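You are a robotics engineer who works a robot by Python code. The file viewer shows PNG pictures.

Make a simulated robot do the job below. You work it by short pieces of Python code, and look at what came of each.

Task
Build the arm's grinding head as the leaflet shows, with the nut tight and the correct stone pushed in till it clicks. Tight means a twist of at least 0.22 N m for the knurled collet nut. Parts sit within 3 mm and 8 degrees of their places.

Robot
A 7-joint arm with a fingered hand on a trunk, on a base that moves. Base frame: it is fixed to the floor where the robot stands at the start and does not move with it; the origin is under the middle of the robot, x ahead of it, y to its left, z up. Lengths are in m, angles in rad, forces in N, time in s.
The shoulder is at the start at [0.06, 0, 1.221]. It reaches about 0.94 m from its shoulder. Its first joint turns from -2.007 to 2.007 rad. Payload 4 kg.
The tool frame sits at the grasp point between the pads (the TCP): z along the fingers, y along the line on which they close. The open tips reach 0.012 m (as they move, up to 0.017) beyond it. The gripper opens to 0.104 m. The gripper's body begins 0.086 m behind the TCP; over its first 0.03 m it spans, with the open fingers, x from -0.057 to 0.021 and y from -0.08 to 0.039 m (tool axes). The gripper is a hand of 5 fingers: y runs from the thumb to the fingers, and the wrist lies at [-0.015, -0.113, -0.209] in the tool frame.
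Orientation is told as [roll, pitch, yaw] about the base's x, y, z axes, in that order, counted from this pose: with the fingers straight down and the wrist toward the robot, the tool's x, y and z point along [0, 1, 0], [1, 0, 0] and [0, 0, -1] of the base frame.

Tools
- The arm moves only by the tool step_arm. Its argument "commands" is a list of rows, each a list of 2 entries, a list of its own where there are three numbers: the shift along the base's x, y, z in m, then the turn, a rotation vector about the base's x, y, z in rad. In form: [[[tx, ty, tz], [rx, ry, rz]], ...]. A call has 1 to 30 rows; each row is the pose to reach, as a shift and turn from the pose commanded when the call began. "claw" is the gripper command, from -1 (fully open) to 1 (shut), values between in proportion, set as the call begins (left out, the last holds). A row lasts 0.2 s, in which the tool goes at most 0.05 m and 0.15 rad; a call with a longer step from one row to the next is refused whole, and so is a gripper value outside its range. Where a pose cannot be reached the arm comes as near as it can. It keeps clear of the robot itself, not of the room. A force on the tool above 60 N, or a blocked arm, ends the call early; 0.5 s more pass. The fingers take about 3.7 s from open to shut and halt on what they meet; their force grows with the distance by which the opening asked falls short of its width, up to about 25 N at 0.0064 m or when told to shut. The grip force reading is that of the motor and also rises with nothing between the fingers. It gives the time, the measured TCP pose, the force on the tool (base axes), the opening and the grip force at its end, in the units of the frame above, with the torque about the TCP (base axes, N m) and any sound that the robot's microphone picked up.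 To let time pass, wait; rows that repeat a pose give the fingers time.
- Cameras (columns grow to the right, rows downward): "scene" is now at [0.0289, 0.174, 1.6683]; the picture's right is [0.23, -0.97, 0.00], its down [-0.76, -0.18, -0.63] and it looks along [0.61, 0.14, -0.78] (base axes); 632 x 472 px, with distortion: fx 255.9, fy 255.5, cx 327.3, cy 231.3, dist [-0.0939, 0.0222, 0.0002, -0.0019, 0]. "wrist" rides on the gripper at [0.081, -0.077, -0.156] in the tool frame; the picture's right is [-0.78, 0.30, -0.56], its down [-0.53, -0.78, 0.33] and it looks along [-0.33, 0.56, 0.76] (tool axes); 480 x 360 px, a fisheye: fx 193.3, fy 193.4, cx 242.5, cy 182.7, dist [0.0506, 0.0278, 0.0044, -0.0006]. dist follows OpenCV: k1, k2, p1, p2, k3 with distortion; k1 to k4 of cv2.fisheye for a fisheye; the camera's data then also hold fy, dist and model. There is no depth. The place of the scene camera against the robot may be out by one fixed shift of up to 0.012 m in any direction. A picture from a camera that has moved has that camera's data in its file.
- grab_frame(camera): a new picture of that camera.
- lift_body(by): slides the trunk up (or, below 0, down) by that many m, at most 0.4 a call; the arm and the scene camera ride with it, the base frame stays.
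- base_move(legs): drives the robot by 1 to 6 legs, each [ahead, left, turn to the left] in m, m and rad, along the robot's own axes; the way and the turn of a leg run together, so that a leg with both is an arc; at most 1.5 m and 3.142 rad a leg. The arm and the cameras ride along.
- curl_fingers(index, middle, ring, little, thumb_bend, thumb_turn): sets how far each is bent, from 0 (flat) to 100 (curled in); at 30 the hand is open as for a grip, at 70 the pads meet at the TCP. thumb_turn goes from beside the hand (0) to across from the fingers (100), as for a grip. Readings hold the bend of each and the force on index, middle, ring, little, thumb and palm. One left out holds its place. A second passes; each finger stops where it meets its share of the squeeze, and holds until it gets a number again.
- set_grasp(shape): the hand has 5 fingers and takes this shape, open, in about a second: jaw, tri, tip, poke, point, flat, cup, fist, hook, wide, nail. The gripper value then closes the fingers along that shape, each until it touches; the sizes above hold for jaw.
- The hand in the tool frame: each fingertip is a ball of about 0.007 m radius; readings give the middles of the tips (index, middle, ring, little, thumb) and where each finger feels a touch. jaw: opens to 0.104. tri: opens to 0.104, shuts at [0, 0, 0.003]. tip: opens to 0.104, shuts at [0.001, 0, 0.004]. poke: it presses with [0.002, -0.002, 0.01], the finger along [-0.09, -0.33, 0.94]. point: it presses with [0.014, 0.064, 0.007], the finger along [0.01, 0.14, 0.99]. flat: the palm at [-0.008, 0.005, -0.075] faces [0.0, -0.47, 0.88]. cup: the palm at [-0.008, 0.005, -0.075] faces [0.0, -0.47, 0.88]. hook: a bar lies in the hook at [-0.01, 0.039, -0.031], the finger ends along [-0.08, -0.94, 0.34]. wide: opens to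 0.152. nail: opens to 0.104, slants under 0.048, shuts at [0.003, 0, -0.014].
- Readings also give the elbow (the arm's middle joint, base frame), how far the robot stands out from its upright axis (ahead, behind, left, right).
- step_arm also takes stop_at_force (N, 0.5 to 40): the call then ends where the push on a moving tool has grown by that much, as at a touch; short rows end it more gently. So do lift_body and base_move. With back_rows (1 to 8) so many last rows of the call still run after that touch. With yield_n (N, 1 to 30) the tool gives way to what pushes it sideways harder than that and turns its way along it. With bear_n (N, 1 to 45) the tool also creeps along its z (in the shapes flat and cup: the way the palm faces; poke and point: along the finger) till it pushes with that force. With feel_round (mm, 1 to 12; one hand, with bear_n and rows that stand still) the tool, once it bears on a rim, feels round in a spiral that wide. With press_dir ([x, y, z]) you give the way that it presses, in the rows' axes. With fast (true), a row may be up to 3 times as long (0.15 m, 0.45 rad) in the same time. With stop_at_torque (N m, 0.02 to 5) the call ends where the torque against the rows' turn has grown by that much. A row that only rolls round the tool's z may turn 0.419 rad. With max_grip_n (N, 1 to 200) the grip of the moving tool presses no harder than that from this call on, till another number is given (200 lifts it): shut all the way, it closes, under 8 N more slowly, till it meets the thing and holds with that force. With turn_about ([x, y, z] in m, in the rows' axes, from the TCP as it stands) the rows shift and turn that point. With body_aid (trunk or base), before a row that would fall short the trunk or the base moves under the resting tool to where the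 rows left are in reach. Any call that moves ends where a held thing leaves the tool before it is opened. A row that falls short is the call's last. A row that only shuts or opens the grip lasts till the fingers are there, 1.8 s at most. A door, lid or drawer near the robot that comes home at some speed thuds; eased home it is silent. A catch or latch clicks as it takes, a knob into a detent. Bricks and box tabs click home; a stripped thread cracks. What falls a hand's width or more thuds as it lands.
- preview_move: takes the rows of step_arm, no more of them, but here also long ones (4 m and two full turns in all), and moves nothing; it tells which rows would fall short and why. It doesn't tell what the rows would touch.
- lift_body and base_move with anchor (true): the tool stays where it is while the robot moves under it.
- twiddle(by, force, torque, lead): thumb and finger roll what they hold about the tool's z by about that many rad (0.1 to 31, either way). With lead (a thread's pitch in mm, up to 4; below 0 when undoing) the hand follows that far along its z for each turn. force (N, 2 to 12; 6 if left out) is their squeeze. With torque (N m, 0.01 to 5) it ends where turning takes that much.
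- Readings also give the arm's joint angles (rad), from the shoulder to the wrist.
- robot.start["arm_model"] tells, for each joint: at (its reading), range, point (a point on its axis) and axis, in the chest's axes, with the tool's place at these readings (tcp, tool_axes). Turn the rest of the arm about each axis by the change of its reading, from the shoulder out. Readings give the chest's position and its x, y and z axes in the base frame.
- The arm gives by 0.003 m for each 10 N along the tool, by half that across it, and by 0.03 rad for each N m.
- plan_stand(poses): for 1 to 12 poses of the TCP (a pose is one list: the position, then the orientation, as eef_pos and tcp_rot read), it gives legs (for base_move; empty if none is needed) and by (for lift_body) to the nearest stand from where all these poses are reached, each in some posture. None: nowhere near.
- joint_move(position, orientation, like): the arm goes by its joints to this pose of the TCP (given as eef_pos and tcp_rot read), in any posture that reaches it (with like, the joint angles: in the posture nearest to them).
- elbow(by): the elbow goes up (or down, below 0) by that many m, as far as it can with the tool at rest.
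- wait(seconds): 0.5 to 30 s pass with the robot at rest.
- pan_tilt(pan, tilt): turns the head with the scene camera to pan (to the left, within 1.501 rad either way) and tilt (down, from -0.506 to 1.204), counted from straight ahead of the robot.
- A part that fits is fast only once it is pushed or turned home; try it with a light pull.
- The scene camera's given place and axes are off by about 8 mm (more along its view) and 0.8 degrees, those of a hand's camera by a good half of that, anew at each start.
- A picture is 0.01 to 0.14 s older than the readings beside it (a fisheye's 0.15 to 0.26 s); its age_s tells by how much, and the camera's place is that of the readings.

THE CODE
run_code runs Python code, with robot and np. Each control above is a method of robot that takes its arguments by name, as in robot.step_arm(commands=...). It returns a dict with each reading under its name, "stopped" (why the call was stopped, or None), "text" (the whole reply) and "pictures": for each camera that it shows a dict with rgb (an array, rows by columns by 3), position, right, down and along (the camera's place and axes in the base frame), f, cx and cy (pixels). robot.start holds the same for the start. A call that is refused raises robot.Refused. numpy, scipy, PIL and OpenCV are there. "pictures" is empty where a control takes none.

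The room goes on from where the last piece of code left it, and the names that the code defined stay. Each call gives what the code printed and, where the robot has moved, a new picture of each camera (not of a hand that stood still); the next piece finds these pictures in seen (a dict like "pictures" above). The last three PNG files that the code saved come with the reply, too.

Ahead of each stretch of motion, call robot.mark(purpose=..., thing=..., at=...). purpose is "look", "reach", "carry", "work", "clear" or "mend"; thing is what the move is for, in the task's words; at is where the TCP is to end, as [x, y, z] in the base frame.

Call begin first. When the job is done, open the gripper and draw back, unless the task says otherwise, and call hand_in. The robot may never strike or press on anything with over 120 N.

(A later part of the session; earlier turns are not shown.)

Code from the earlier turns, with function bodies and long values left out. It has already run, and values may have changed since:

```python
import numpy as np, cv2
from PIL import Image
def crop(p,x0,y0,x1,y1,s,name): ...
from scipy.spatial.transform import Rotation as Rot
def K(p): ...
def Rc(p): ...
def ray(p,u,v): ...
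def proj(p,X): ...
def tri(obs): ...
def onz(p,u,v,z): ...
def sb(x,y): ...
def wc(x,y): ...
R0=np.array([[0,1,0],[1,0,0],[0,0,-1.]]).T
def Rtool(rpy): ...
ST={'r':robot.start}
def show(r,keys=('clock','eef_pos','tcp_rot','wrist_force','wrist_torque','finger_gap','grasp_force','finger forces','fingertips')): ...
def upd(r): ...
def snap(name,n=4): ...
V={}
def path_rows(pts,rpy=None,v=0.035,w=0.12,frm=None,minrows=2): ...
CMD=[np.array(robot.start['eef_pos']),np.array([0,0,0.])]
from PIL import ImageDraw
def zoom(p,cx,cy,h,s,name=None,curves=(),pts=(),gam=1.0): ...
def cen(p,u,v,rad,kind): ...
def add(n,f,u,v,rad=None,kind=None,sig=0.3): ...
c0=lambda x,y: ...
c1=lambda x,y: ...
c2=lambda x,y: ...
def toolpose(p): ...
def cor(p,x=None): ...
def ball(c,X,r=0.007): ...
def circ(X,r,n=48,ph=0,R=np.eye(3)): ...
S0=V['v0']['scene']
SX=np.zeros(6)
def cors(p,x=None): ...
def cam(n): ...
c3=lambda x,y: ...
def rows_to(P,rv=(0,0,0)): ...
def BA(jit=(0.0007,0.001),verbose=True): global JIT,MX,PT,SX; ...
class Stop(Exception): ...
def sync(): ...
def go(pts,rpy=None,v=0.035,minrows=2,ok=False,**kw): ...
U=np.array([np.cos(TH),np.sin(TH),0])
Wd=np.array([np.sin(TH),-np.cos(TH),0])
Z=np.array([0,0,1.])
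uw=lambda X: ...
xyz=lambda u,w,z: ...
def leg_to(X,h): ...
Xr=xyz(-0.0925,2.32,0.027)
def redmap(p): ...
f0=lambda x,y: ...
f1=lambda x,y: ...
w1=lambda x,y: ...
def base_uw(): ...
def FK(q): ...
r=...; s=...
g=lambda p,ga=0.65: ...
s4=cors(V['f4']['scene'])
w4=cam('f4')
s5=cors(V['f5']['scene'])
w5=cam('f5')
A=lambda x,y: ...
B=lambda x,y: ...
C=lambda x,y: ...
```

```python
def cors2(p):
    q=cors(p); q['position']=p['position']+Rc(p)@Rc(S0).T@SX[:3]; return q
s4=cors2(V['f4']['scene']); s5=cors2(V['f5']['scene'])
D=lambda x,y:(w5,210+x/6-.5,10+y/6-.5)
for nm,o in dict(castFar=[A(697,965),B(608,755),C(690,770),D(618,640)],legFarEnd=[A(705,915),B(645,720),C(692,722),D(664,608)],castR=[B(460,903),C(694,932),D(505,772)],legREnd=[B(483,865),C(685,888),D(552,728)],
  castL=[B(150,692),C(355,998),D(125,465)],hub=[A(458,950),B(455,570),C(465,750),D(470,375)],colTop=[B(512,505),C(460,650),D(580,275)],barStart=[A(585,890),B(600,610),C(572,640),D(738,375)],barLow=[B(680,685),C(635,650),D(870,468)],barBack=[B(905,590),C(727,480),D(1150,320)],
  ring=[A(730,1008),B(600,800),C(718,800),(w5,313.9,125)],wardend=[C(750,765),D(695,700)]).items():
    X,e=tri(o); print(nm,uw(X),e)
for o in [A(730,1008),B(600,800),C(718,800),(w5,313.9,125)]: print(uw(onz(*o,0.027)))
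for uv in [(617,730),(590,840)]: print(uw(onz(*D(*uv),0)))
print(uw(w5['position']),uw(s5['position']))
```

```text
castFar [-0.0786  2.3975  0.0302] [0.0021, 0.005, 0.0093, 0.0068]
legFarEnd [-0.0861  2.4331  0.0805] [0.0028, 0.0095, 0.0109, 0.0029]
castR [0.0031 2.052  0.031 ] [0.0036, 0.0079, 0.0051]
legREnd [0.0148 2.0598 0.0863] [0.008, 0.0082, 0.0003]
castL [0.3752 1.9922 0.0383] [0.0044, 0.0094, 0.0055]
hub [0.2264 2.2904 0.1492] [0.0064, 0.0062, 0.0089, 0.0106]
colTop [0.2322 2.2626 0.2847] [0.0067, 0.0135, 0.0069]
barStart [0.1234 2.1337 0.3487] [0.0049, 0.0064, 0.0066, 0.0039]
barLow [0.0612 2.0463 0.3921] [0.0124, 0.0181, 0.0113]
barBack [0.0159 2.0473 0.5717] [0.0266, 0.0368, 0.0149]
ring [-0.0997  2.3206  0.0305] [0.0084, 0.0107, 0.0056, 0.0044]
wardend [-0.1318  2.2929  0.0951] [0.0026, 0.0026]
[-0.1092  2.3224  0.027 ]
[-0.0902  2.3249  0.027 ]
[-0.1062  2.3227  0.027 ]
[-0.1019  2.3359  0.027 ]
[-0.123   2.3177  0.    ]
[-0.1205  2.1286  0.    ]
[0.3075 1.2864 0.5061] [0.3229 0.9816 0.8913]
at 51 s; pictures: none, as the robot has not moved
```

```python
def Rfloor(yaw,pitch,lean=0):
    # yaw: ring plane turned toward the wardrobe about the vertical; pitch: down within that plane; lean: tips toward the wardrobe
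    yaw,pitch,lean=np.radians([yaw,pitch,lean])
    h=np.cos(yaw)*Wd-np.sin(yaw)*U; n=-np.cos(yaw)*U-np.sin(yaw)*Wd; d=np.cos(pitch)*h-np.sin(pitch)*Z
    z=np.cos(lean)*d+np.sin(lean)*n; y=np.cos(lean)*n-np.sin(lean)*d
    return np.array([np.cross(y,z),y,z]).T
rpy_of=lambda R:Rot.from_matrix(R@R0.T).as_euler('xyz')
OBS={'nearleg':((0.015,2.06,0.085),(0.228,2.28,0.14),0.022),'farleg':((-0.086,2.43,0.08),(0.228,2.28,0.14),0.022),'leftleg':((0.375,2.0,0.085),(0.228,2.28,0.14),0.022),'col':((0.228,2.28,0.05),(0.23,2.27,0.35),0.035),
 'castR':((0.003,2.05,0.03),(0.003,2.05,0.031),0.035),'castFar':((-0.078,2.395,0.03),(-0.078,2.395,0.031),0.035),'bar':((0.23,2.27,0.345),(0.11,2.12,0.36),0.03),'bar2':((0.11,2.12,0.36),(0.055,2.04,0.41),0.035),'bar3':((0.055,2.04,0.41),(0.01,2.0,0.57),0.035),
 'back':((0.2,1.96,0.47),(-0.05,2.2,0.45),0.03),'back2':((0.2,1.96,0.47),(0.22,1.93,0.9),0.03),'seat':((0.35,2.1,0.42),(0.2,2.02,0.42),0.04)}
def dseg(p,a,b):
    a,b=np.array(a),np.array(b); t=np.clip(np.dot(p-a,b-a)/np.dot(b-a,b-a),0,1); return np.linalg.norm(p-a-t*(b-a))
def clear(X,r):
    p=uw(X); d={k:dseg(p,a,b)-rr-r for k,(a,b,rr) in OBS.items()}; d['ward']=p[0]+0.12-r; d['floor']=p[2]-r; d['table']=0.485-p[0]-r
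    k=min(d,key=d.get); return round(float(d[k]),3),k
HP={'itip':((0.004,0.022,0.004),.007),'ipip':((0.01,0.038,-0.03),.01),'imcp':((0.01,0.028,-0.07),.013),'lpip':((-0.048,0.025,-0.03),.01),'lmcp':((-0.045,0.02,-0.075),.013),'ttip':((0,-0.022,0.003),.008),'tip2':((0,-0.038,-0.025),.012),'tbase':((0,-0.058,-0.09),.022),'heel':((-0.04,-0.06,-0.11),.02),'cam':((0.081,-0.077,-0.156),.022),'flange':((-0.015,-0.07,-0.153),.042),'wrist':((-0.015,-0.113,-0.209),.042)}
def handclear(t,R,n=4):
    return sorted([(clear(t+R@np.array(p),r),k) for k,(p,r) in HP.items()])[:n]
for yaw,pitch,lean in [(20,45,0),(20,60,0),(20,75,0),(20,45,10),(20,60,10),(20,75,15),(10,60,10)]:
    R=Rfloor(yaw,pitch,lean); t=xyz(-0.095,2.325,0.027)-Rfloor(yaw,pitch)[:,2]*0.022
    print(yaw,pitch,lean,uw(t),uw(t+R@[-0.015,-0.113,-0.209]),handclear(t,R,7))
R=Rfloor(20,45,5)
for z in(0.08,0.1,0.12):
    print(z,min([handclear(xyz(-0.06,w,z),R,12)[0] for w in np.arange(1.9,2.3,0.02)]), min([[h for h in handclear(xyz(-0.06,w,z),R,12) if h[0][1]!='ward'][0] for w in np.arange(1.9,2.3,0.02)]))
sync(); print(CMD)
rows=path_rows([xyz(-0.03,1.64,0.125)],rpy_of(R),frm=CMD); print(len(rows)); print(robot.preview_move(commands=rows)['text'])
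```

```text
20 45 0 [-0.0897  2.3104  0.0426] [0.0707 2.2002 0.1797] [((-0.011, 'ward'), 'ipip'), ((0.001, 'ward'), 'itip'), ((0.006, 'ward'), 'imcp'), ((0.016, 'ward'), 'lpip'), ((0.026, 'nearleg'), 'wrist'), ((0.028, 'ward'), 'lmcp'), ((0.032, 'floor'), 'ttip')]
20 60 0 [-0.0912  2.3147  0.0461] [0.0551 2.2429 0.2196] [((-0.015, 'ward'), 'ipip'), ((-0.002, 'ward'), 'imcp'), ((-0.001, 'ward'), 'itip'), ((0.015, 'ward'), 'lpip'), ((0.023, 'ward'), 'lmcp'), ((0.03, 'castFar'), 'ttip'), ((0.044, 'castFar'), 'tip2')]
20 75 0 [-0.0931  2.3196  0.0483] [0.0366 2.2939 0.2462] [((-0.019, 'ward'), 'ipip'), ((-0.009, 'ward'), 'imcp'), ((-0.002, 'ward'), 'itip'), ((0.012, 'ward'), 'lpip'), ((0.017, 'ward'), 'lmcp'), ((0.026, 'castFar'), 'ttip'), ((0.036, 'castFar'), 'tip2')]
20 45 10 [-0.0897  2.3104  0.0426] [0.0977 2.2272 0.1636] [((-0.004, 'ward'), 'ipip'), ((0.001, 'ward'), 'itip'), ((0.009, 'nearleg'), 'wrist'), ((0.018, 'ward'), 'imcp'), ((0.022, 'ward'), 'lpip'), ((0.03, 'floor'), 'ttip'), ((0.041, 'ward'), 'lmcp')]
20 60 10 [-0.0912  2.3147  0.0461] [0.0837 2.2654 0.1998] [((-0.008, 'ward'), 'ipip'), ((-0.0, 'ward'), 'itip'), ((0.011, 'ward'), 'imcp'), ((0.021, 'ward'), 'lpip'), ((0.028, 'castFar'), 'ttip'), ((0.036, 'ward'), 'lmcp'), ((0.039, 'castFar'), 'tip2')]
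20 75 15 [-0.0931  2.3196  0.0483] [0.0806 2.3199 0.2111] [((-0.01, 'ward'), 'ipip'), ((-0.002, 'ward'), 'itip'), ((0.009, 'ward'), 'imcp'), ((0.018, 'farleg'), 'tbase'), ((0.021, 'ward'), 'lpip'), ((0.023, 'farleg'), 'flange'), ((0.024, 'castFar'), 'ttip')]
10 60 10 [-0.0931  2.3142  0.0461] [0.0707 2.2353 0.1998] [((-0.013, 'ward'), 'ipip'), ((-0.003, 'ward'), 'itip'), ((0.004, 'ward'), 'imcp'), ((0.008, 'ward'), 'lpip'), ((0.021, 'ward'), 'lmcp'), ((0.032, 'castFar'), 'ttip'), ((0.045, 'castFar'), 'tip2')]
0.08 ((-0.009, 'nearleg'), 'heel') ((-0.009, 'nearleg'), 'heel')
0.1 ((0.01, 'nearleg'), 'tip2') ((0.01, 'nearleg'), 'tip2')
Traceback (most recent call last):
  File "code31", line 25, in <module>
    print(z,min([handclear(xyz(-0.06,w,z),R,12)[0] for w in np.arange(1.9,2.3,0.02)]), min([[h for h in handclear(xyz(-0.06,w,z),R,12) if h[0][1]!='ward'][0] for w in np.arange(1.9,2.3,0.02)]))
                                                                                            ~~~~~~~~~~~~~~~~~~~~~~~~~~~~~~~~~~~~~~~~~~~~~~~~~~~~~~~~~~~~~~^^^
IndexError: list index out of range
at 51 s; pictures: none, as the robot has not moved
```

```python
def allclear(t,R):
    out={}
    for k,(p,r) in HP.items():
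        q=uw(t+R@np.array(p)); d={o:dseg(q,a,b)-rr-r for o,(a,b,rr) in OBS.items()}; d['ward']=q[0]+0.12-r; d['floor']=q[2]-r
        for o,x in d.items():
            if o not in out or x<out[o][0]: out[o]=(round(float(x),3),k)
    return out
def sweep(ts,R,lim=0.06):
    out={}
    for t in ts:
        for o,x in allclear(t,R).items():
            if x[0]<lim and (o not in out or x<out[o]): out[o]=x
    return out
for ang in [(20,45,5),(20,55,10),(20,40,0)]:
  R=Rfloor(*ang)
  for z in(0.11,0.125,0.14): print(ang,z,sweep([xyz(-0.055,w,z) for w in np.arange(1.9,2.3,0.02)],R))
R=Rfloor(20,45,5)
sync(); print(CMD,rpy_of(R))
rows=path_rows([xyz(-0.03,1.66,0.135)],rpy_of(R),frm=CMD); print(len(rows)); print(robot.preview_move(commands=rows)['text'])
```

```text
(20, 45, 5) 0.11 {'ward': (0.027, 'ipip'), 'nearleg': (0.015, 'tip2'), 'castR': (0.042, 'ttip'), 'bar2': (0.044, 'wrist'), 'bar': (0.046, 'wrist')}
(20, 45, 5) 0.125 {'ward': (0.027, 'ipip'), 'nearleg': (0.028, 'tip2'), 'castR': (0.056, 'ttip'), 'bar2': (0.029, 'wrist'), 'bar': (0.031, 'wrist')}
(20, 45, 5) 0.14 {'ward': (0.027, 'ipip'), 'nearleg': (0.041, 'tip2'), 'bar2': (0.014, 'wrist'), 'bar3': (0.051, 'cam'), 'bar': (0.016, 'wrist')}
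(20, 55, 10) 0.11 {'ward': (0.029, 'ipip'), 'nearleg': (0.014, 'tip2'), 'castR': (0.04, 'ttip'), 'bar2': (0.03, 'wrist'), 'bar': (0.032, 'wrist'), 'col': (0.041, 'wrist')}
(20, 55, 10) 0.125 {'ward': (0.029, 'ipip'), 'nearleg': (0.027, 'tip2'), 'castR': (0.054, 'ttip'), 'bar2': (0.015, 'wrist'), 'bar': (0.017, 'wrist'), 'col': (0.041, 'wrist')}
(20, 55, 10) 0.14 {'ward': (0.029, 'ipip'), 'bar2': (0.0, 'wrist'), 'bar3': (0.052, 'cam'), 'nearleg': (0.041, 'tip2'), 'bar': (0.002, 'wrist'), 'col': (0.041, 'wrist')}
(20, 40, 0) 0.11 {'ward': (0.025, 'ipip'), 'nearleg': (0.015, 'heel'), 'castR': (0.043, 'ttip'), 'bar2': (0.05, 'wrist'), 'bar': (0.054, 'wrist')}
(20, 40, 0) 0.125 {'ward': (0.025, 'ipip'), 'nearleg': (0.029, 'tip2'), 'castR': (0.055, 'lpip'), 'bar2': (0.035, 'wrist'), 'bar': (0.039, 'wrist')}
(20, 40, 0) 0.14 {'ward': (0.025, 'ipip'), 'nearleg': (0.042, 'tip2'), 'bar2': (0.02, 'wrist'), 'bar3': (0.052, 'cam'), 'bar': (0.025, 'wrist')}
[array([ 0.4907, -1.2899,  0.3573]), array([-0.0035,  0.0015, -1.2761])] [ 0.7873 -0.0617  2.9237]
25
every row is in reach
fingertips at the last pose, as now bent (base frame): [[0.248, -1.635, 0.139], [0.25, -1.623, 0.127], [0.31, -1.582, 0.155], [0.314, -1.569, 0.152], [0.33, -1.646, 0.129]]
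at 51 s; pictures: scene, wrist
```

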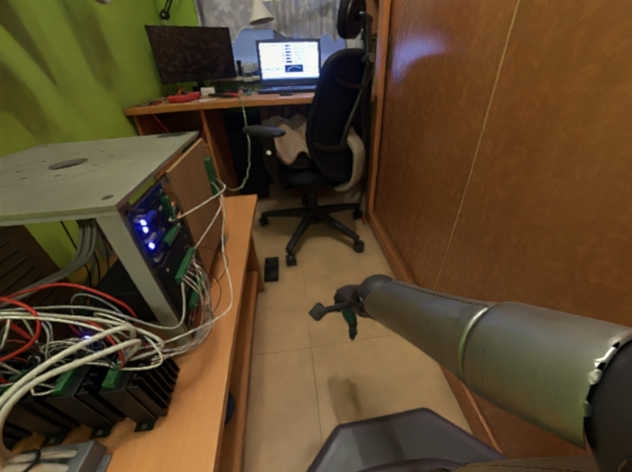

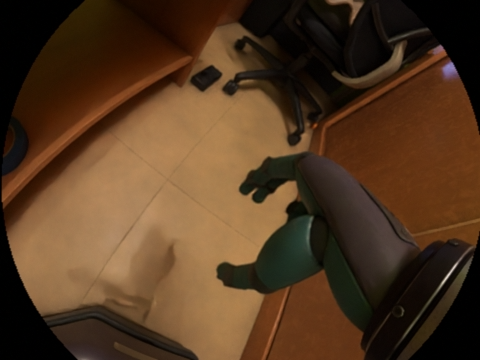

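```python
def st(r=None):
    r=r or ST['r']; t=np.array(r['eef_pos']); R=Rtool(r['tcp_rot'])
    print('clk',r['clock'],'tcp',uw(t),'wrist',uw(t+R@[-0.015,-0.113,-0.209]),'elbow',uw(np.array(r['elbow'])),'chest',uw(np.array(r['chest position'])),'q',r['joint angles'],'F',r['wrist_force'],'gap',r['finger_gap'],'ff',r['finger forces'],'stop',r['stopped'])
    t=r['text'].split('head pan, tilt')[1].split('\n')[1:]
    if t: print(t)
    if 'sound' in r['text'] or 'heard' in r['text']: print([l for l in r['text'].split('\n') if 'sound' in l or 'heard' in l])
robot.mark(purpose='mend',thing='orange fan ring, fallen to the floor',at=[float(x) for x in xyz(-0.095,2.32,0.04)])
r=upd(robot.set_grasp(shape='tip')); print(r['fingertips'])
Ra=Rtool(CMD[1]); Rb=Rfloor(20,40,0); Rm=Rot.from_rotvec(0.55*Rot.from_matrix(Rb@Ra.T).as_rotvec()).as_matrix()@Ra
r=go(xyz(0.11,1.61,0.22),rpy_of(Rm),claw=0.42); st()
```

```text
[[0.0014, 0.0563, 0.0028], [-0.0086, -0.0041, -0.0449], [-0.0249, -0.0069, -0.0553], [-0.0359, -0.0073, -0.0614], [-0.0001, -0.0587, 0.0024]]
clk 56.0 tcp [0.1116 1.6106 0.2196] wrist [0.1817 1.4363 0.3658] elbow [0.1673 1.2434 0.6588] chest [0.1872 0.9213 0.4261] q [0.07, 0.848, 0.082, 1.712, 0.962, -0.593, -0.042] F [0.0, 0.3, -0.1] gap 0.0318 ff [0.0, 0.0, 0.1, 0.0, 0.0, 0.1] stop None
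at 56 s; pictures: scene, wrist
```

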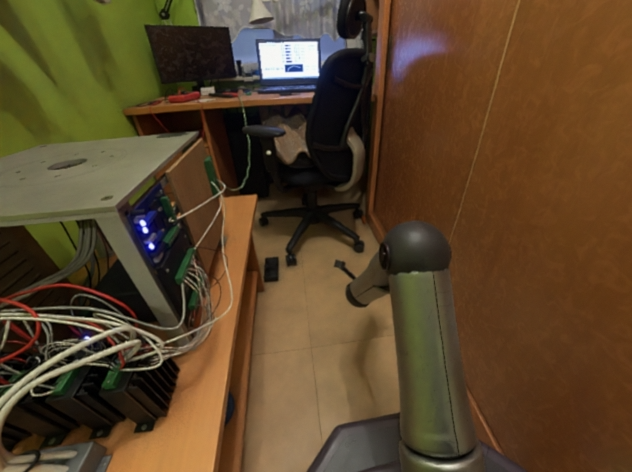

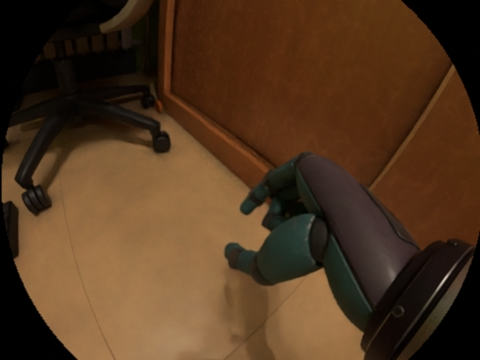

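```python
s=snap('f6',8); w6=cam('f6')
crop(g(w6),20,0,220,180,6,'a.png'); zoom(w6,157,103,20,24,'b.png',gam=0.7)
print(uw(w6['position']))
for o in [(w6,158.6,105.5)]: print(uw(onz(*o,0.027)))
rows=path_rows([xyz(-0.05,1.75,0.128)],rpy_of(Rb),frm=CMD); print(len(rows)); print(robot.preview_move(commands=rows)['text'])
```

```text
b.png origin 137 83 scale 24
[0.1997 1.5575 0.3672]
[-0.1008  2.3201  0.027 ]
11
every row is in reach
fingertips at the last pose, as now bent (base frame): [[0.265, -1.727, 0.124], [0.297, -1.687, 0.15], [0.303, -1.671, 0.143], [0.306, -1.659, 0.138], [0.31, -1.733, 0.125]]
at 56 s; pictures: scene, wrist, a.png, b.png
```

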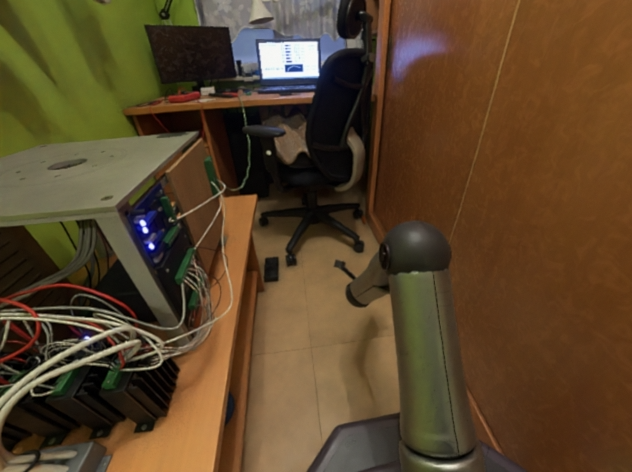

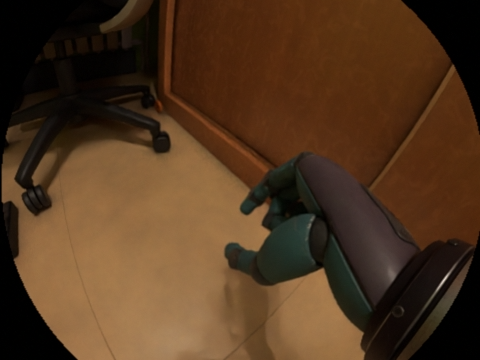

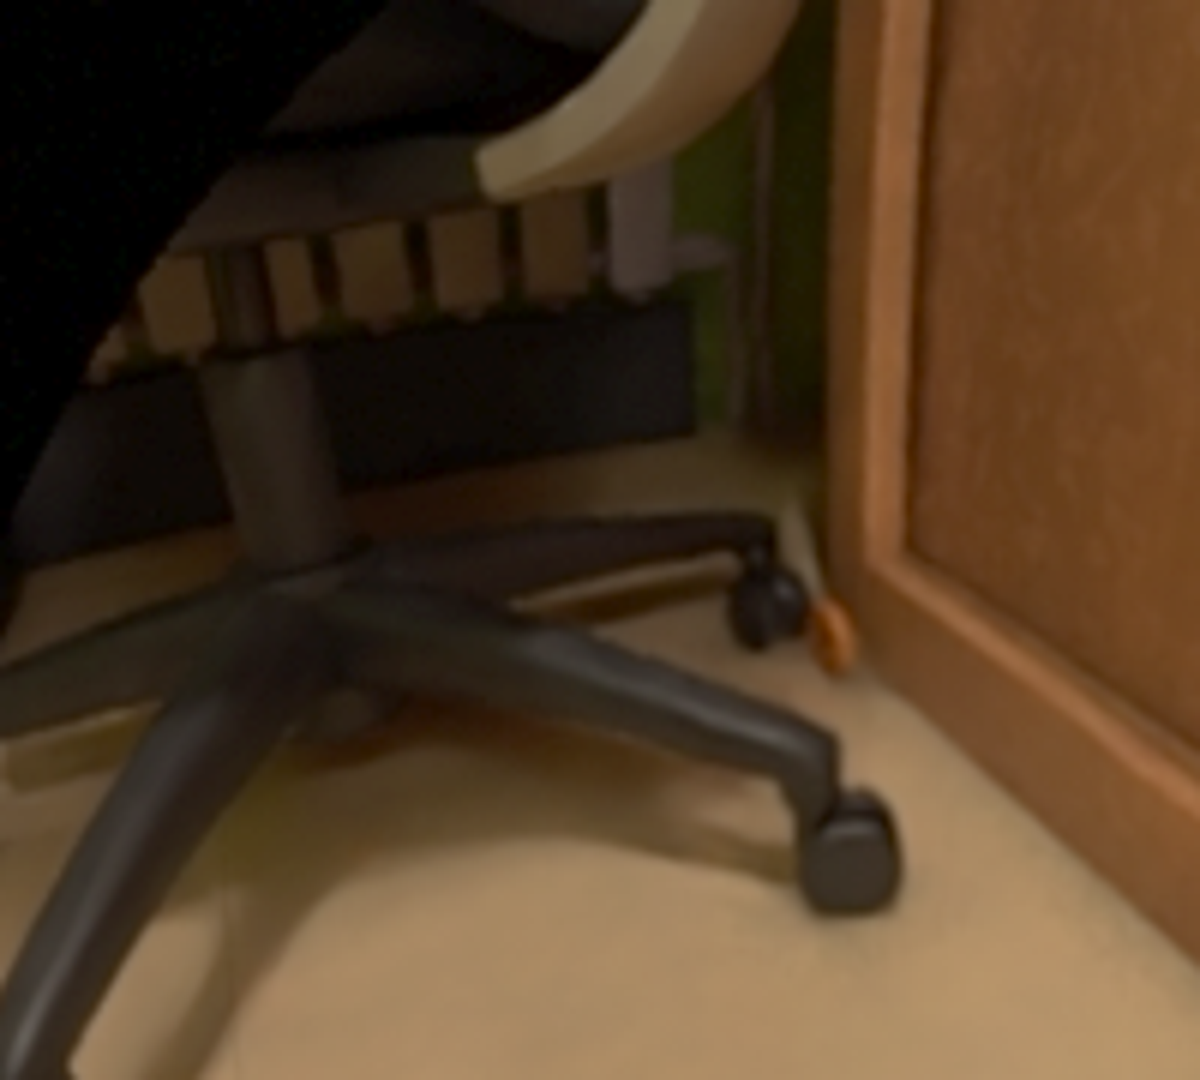

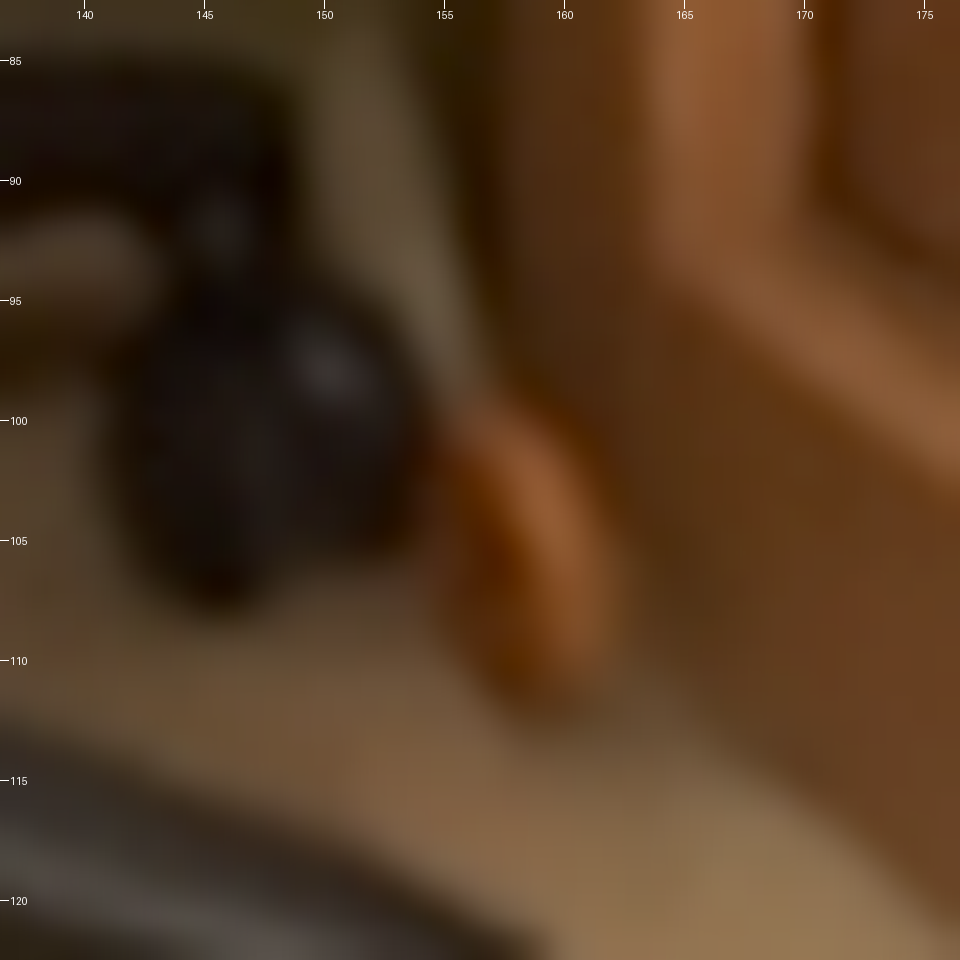

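```python
E=lambda x,y:(w6,20+x/6-.5,y/6-.5)
for nm,o in dict(strap=[C(468,422),A(495,712),B(690,378)],backBL=[C(545,595),A(570,865),B(640,635),D(850,400)],strapR=[C(605,425),A(645,695),B(800,485),D(1065,192)],barStart=[C(572,640),D(738,375),E(483,170),B(600,610)],legREnd=[C(688,885),D(558,728),E(832,742),B(490,865)],castR=[B(460,903),C(694,932),D(505,772),E(850,855)],
  castFar=[B(608,755),C(690,770),D(618,640),E(768,605)],hub=[B(455,570),C(465,750),D(470,375),E(300,570)],wardend=[C(750,765),D(695,700),E(868,565)]).items():
    X,e=tri(o); print(nm,uw(X),e)
for uv in [(870,670),(1000,795),(1195,960)]: print(uw(onz(*E(*uv),0)))
r=go(xyz(-0.05,1.745,0.128),rpy_of(Rb)); st()
```

```text
strap [0.2289 2.0203 0.6039] [0.0047, 0.0017, 0.0063]
backBL [0.1285 2.0491 0.4231] [0.0321, 0.0241, 0.0179, 0.0383]
strapR [0.1054 2.09   0.578 ] [0.0077, 0.0067, 0.0123, 0.0025]
barStart [0.124  2.1382 0.3473] [0.0074, 0.0023, 0.0006, 0.0056]
legREnd [0.0082 2.0648 0.0865] [0.0062, 0.002, 0.0043, 0.0082]
castR [0.0013 2.0565 0.0256] [0.0035, 0.0082, 0.0055, 0.0036]
castFar [-0.079   2.4008  0.0281] [0.0046, 0.0098, 0.0064, 0.0009]
hub [0.2278 2.2962 0.1486] [0.0028, 0.011, 0.0091, 0.0027]
wardend [-0.1411  2.3292  0.0755] [0.0061, 0.0072, 0.0098]
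[-0.1231  2.3091  0.    ]
[-0.1185  2.1047  0.    ]
[-0.125  1.913  0.   ]
clk 58.8 tcp [-0.051   1.7453  0.1266] wrist [0.1134 1.6252 0.2499] elbow [0.1263 1.3272 0.4336] chest [0.187  0.9216 0.4261] q [0.171, 1.55, 0.215, 0.579, 1.618, -0.92, -0.161] F [0.9, -0.1, 0.0] gap 0.0318 ff [0.1, 0.0, 0.1, 0.0, 0.0, 0.1] stop None
at 59 s; pictures: scene, wrist
```

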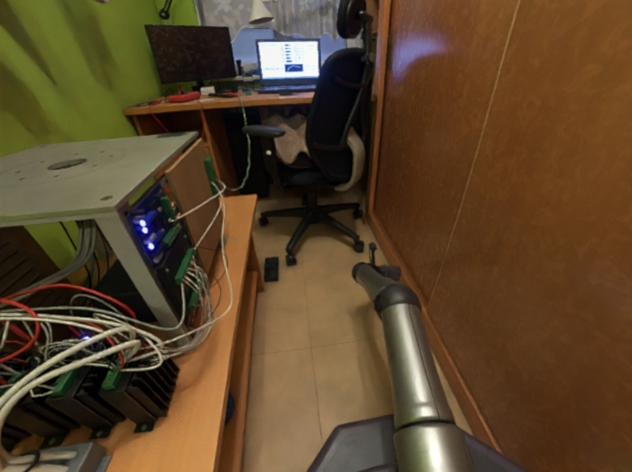

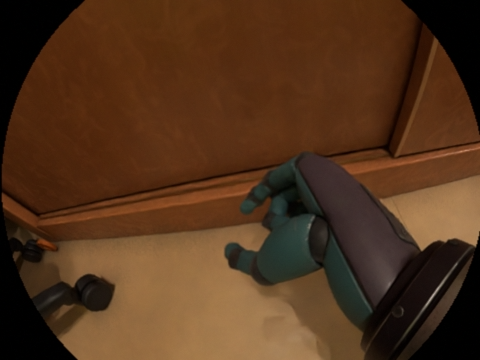

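```python
s=snap('f7',6)
r=upd(robot.base_move(legs=[[0.24,0.002,0.0]],stop_at_force=5)); st(); print(base_uw())
s=snap('f8',8); w8=cam('f8'); Xr=xyz(-0.1,2.322,0.027)
u,v=proj(w8,Xr)[0]; zoom(w8,u,v,30,16,'b.png',gam=0.7,pts=[(Xr,'cyan')]); crop(g(w8),0,100,340,360,3.5,'a.png')
```

```text
clk 64.0 tcp [-0.0493  1.9856  0.1287] wrist [0.1152 1.8655 0.252 ] elbow [0.128  1.5624 0.4321] chest [0.1876 1.1609 0.4256] q [0.171, 1.552, 0.215, 0.579, 1.618, -0.918, -0.161] F [0.3, 0.3, -0.2] gap 0.0318 ff [0.0, 0.0, 0.0, 0.0, 0.1, 0.0] stop None
(array([0.1894, 1.1595]), array([0.1876, 1.1609, 0.4256]), -0.004203673205103398, np.float64(-0.0036651438274124537))
b.png origin 68 211 scale 16
at 64 s; pictures: scene, wrist, b.png, a.png
```

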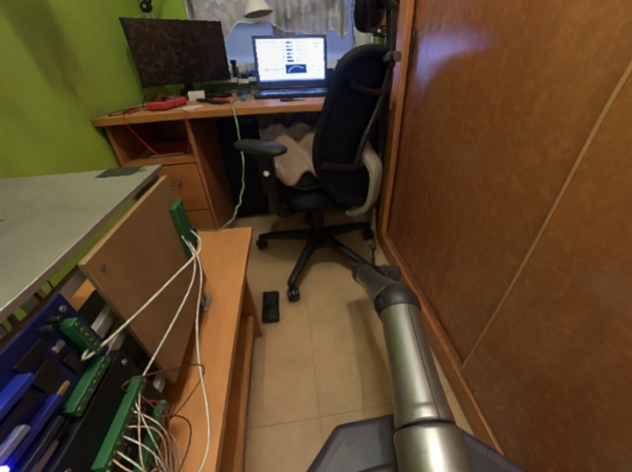

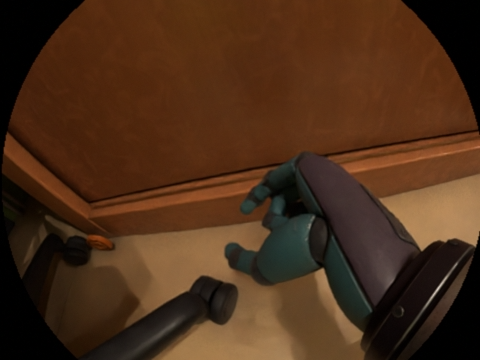

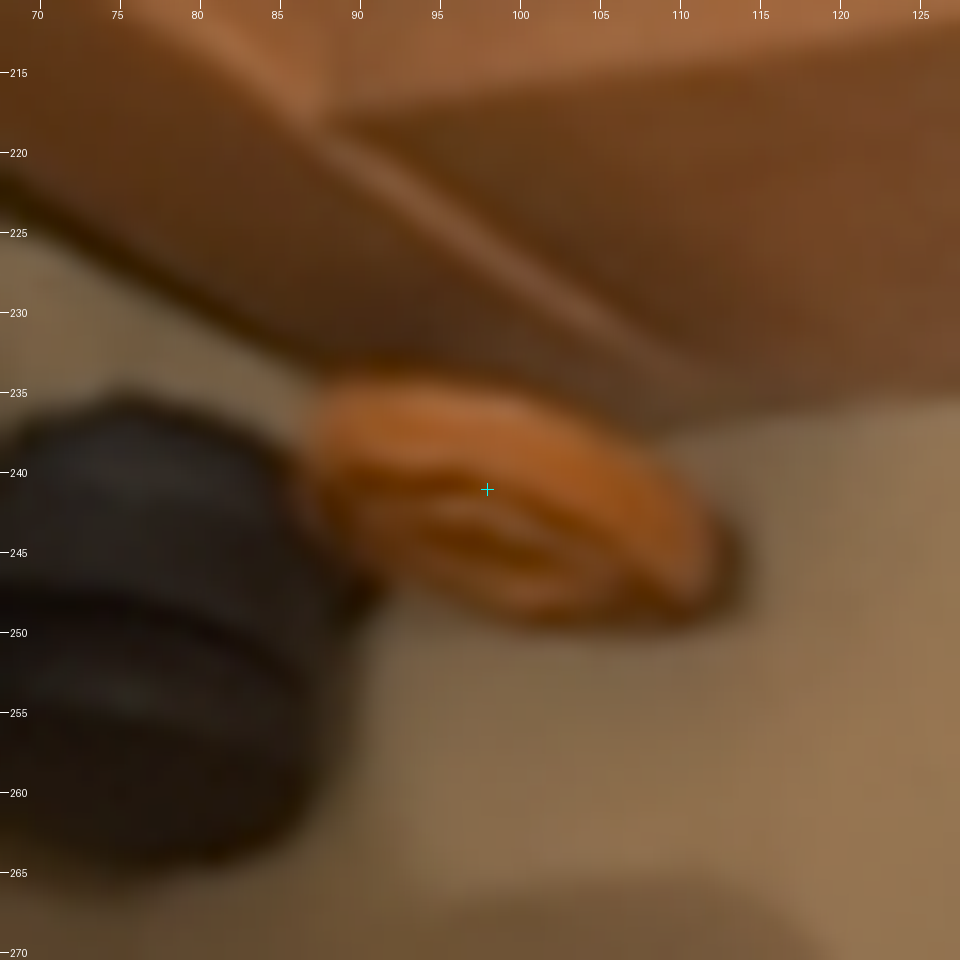

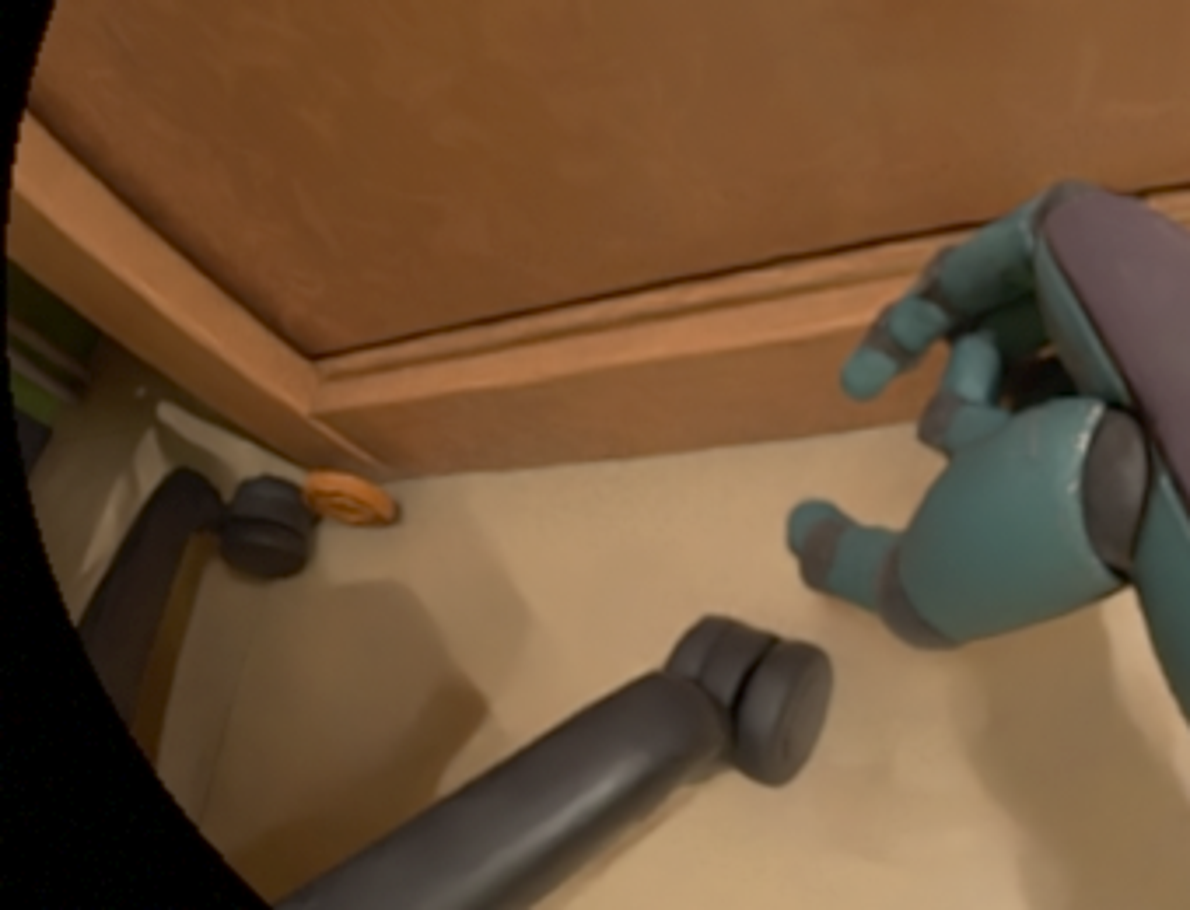

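```python
w7=cam('f7'); G=lambda x,y:(w8,x/3.5-.5,100+y/3.5-.5)
for uv in [(395,480),(600,460),(900,425)]: print(uw(onz(*G(*uv),0)))
for nm,o in dict(castR=[E(850,855),G(752,697),(w7,94,292)],legREnd=[E(825,745),G(700,710),(w7,66,291)],plinth=[E(868,565),G(308,413),(w7,37,226)],castFar=[E(768,605),G(265,527)]).items():
    X,e=tri(o); print(nm,uw(X),e)
def ringcv(X,n,h=0.0105,R=0.027):
    n=n/np.linalg.norm(n); a=np.cross(n,[0.1,0.2,1]); a/=np.linalg.norm(a); M=np.array([a,np.cross(n,a),n]).T
    return [(circ(X+n*h/2,R,R=M),'yellow'),(circ(X-n*h/2,R,R=M),'white'),(circ(X+n*h/2,0.011,R=M),'cyan')]
print(uw(onz(w8,99.3,242,0.027)),uw(onz(w6,158.2,105.5,0.027)))
Xr=onz(w8,99.3,242,0.027); nr=np.cos(0.05)*U+np.sin(0.05)*Wd
for c,n in((w8,'a.png'),(w7,'b.png')):
    u,v=proj(c,Xr)[0]; zoom(c,u,v,24,18,n,ringcv(Xr,nr),gam=0.7)
```

```text
[-0.1234  2.3136  0.    ]
[-0.1245  2.1528  0.    ]
[-0.1223  1.9886  0.    ]
castR [0.0027 2.0502 0.0252] [0.0007, 0.0006, 0.0002]
legREnd [0.0153 2.0399 0.0926] [0.0048, 0.001, 0.0049]
plinth [-0.1287  2.3184  0.0751] [0.0023, 0.0014, 0.001]
castFar [-0.0784  2.3951  0.0288] [0.001, 0.001]
[-0.0977  2.3163  0.027 ] [-0.0993  2.3209  0.027 ]
a.png origin 75 218 scale 18
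b.png origin 23 221 scale 18
at 64 s; pictures: a.png, b.png
```

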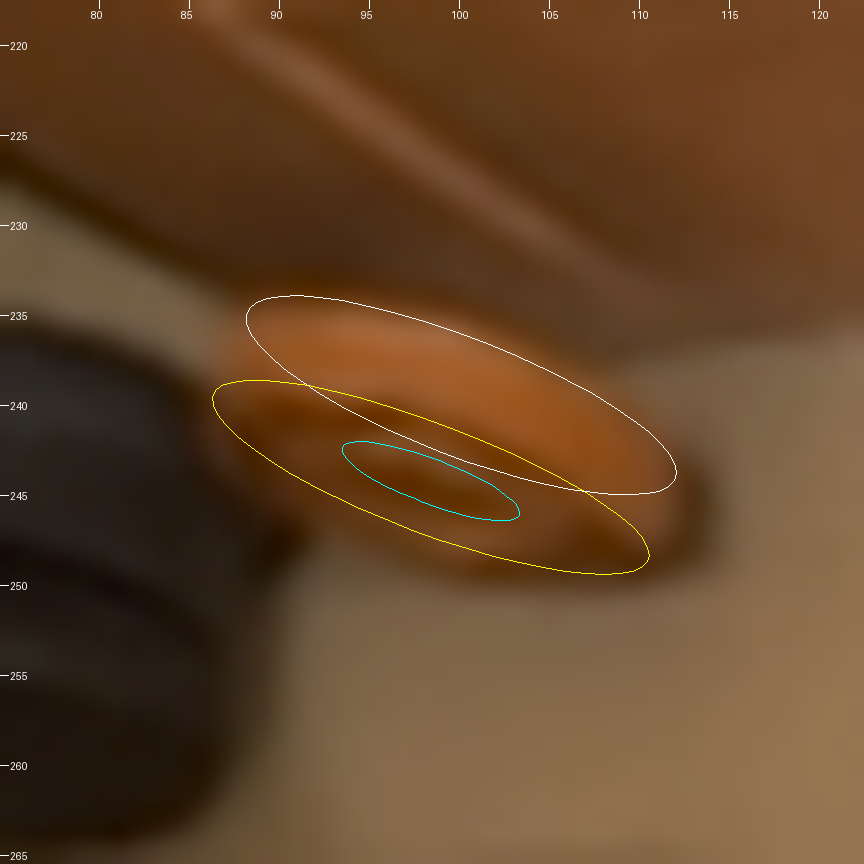

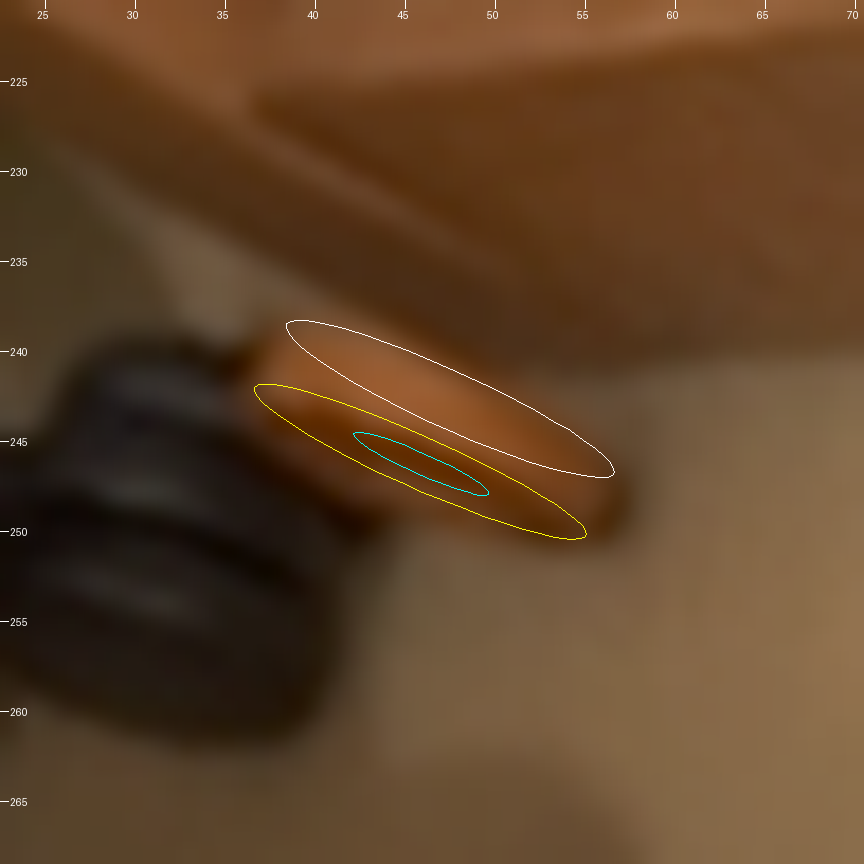

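```python
def sideview(c,xp,name,ga=0.7):
    ys=np.linspace(-0.09,0.08,850); zs=np.linspace(-0.12,0.03,750); Y,Zz=np.meshgrid(ys,zs)
    Pt=np.c_[np.full(Y.size,xp),Y.ravel(),Zz.ravel()]; m=proj(c,c['t']+Pt@c['Rt'].T).astype(np.float32).reshape(750,850,2)
    im=Image.fromarray(cv2.remap(g(c,ga),m[...,0],m[...,1],cv2.INTER_CUBIC)); d=ImageDraw.Draw(im)
    for y in range(-80,80,10):
        for z in range(-110,30,10): X,Yy=(y+90)*5,(z+120)*5; d.ellipse([X-1,Yy-1,X+1,Yy+1],fill='white')
        d.text(((y+90)*5-8,0),str(y),fill='white')
    for z in range(-110,30,10): d.text((0,(z+120)*5-5),str(z),fill='white')
    im.save(name)
sideview(w8,0.005,'a.png'); print(ST['r']['fingertips'],ST['r']['bend'])
sideview(cor(V['v5']['wrist']),0.01,'b.png'); sideview(cor(V['f5']['wrist']),0.01,'c.png')
```

```text
[[0.0, 0.0218, 0.0039], [-0.0089, -0.0037, -0.0472], [-0.0249, -0.0069, -0.0553], [-0.037, -0.0078, -0.0618], [0.0002, -0.0225, 0.0032]] [58.0, 93.0, 95.0, 96.0, 58.0, 100.0]
at 64 s; pictures: a.png, b.png, c.png
```

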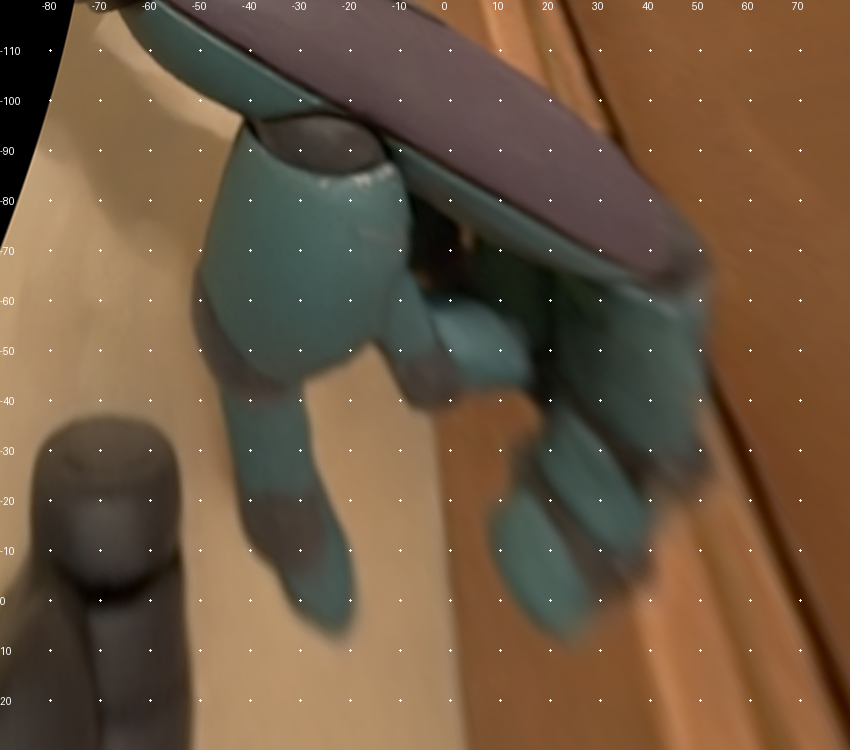

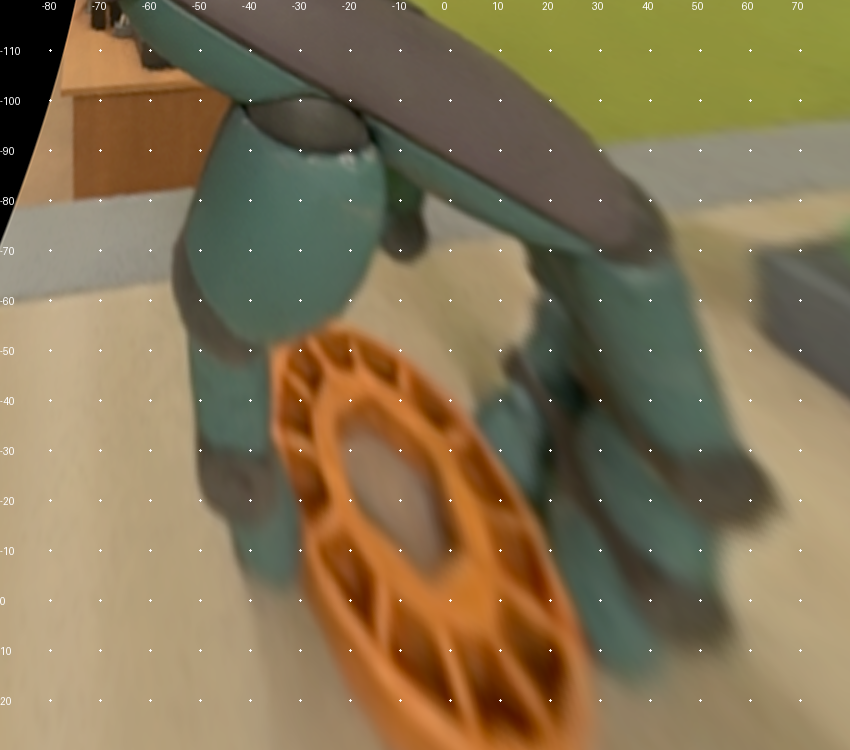

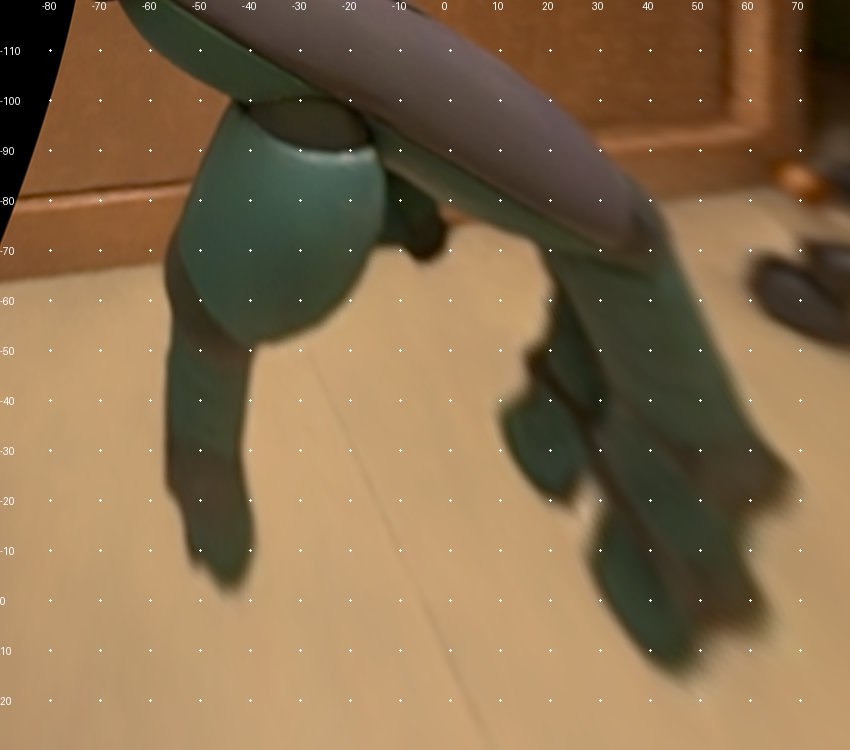

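```python
r=upd(robot.base_move(legs=[[0.33,0.001,0.0]],stop_at_force=4)); st(); print(base_uw())
s=snap('f9',8); w9=cam('f9')
u,v=proj(w9,Xr)[0]; zoom(w9,u,v,30,16,'b.png',ringcv(Xr,U,0.012),gam=0.7); crop(g(s['scene']),250,130,450,370,5,'a.png')
```

```text
clk 73.9 tcp [-0.0465  2.3084  0.1256] wrist [0.1167 2.1872 0.2494] elbow [0.1277 1.8869 0.4347] chest [0.189  1.4836 0.4262] q [0.171, 1.552, 0.215, 0.579, 1.618, -0.918, -0.161] F [-0.9, 0.9, -0.6] gap 0.0318 ff [0.0, 0.0, 0.0, 0.1, 0.0, 0.1] stop stopped in leg 1: the robot was blocked (the scanner: something stands in an arm's way); the commanded pose is now the measured one
['stops so far: 1', "stopped in leg 1: the robot was blocked (the scanner: something stands in an arm's way); the commanded pose is now the measured one"]
(array([0.1882, 1.4838]), array([0.189 , 1.4836, 0.4262]), -0.00020367320510339404, np.float64(0.0001986831377938092))
b.png origin 221 197 scale 16
at 74 s; pictures: scene, wrist, b.png, a.png
```

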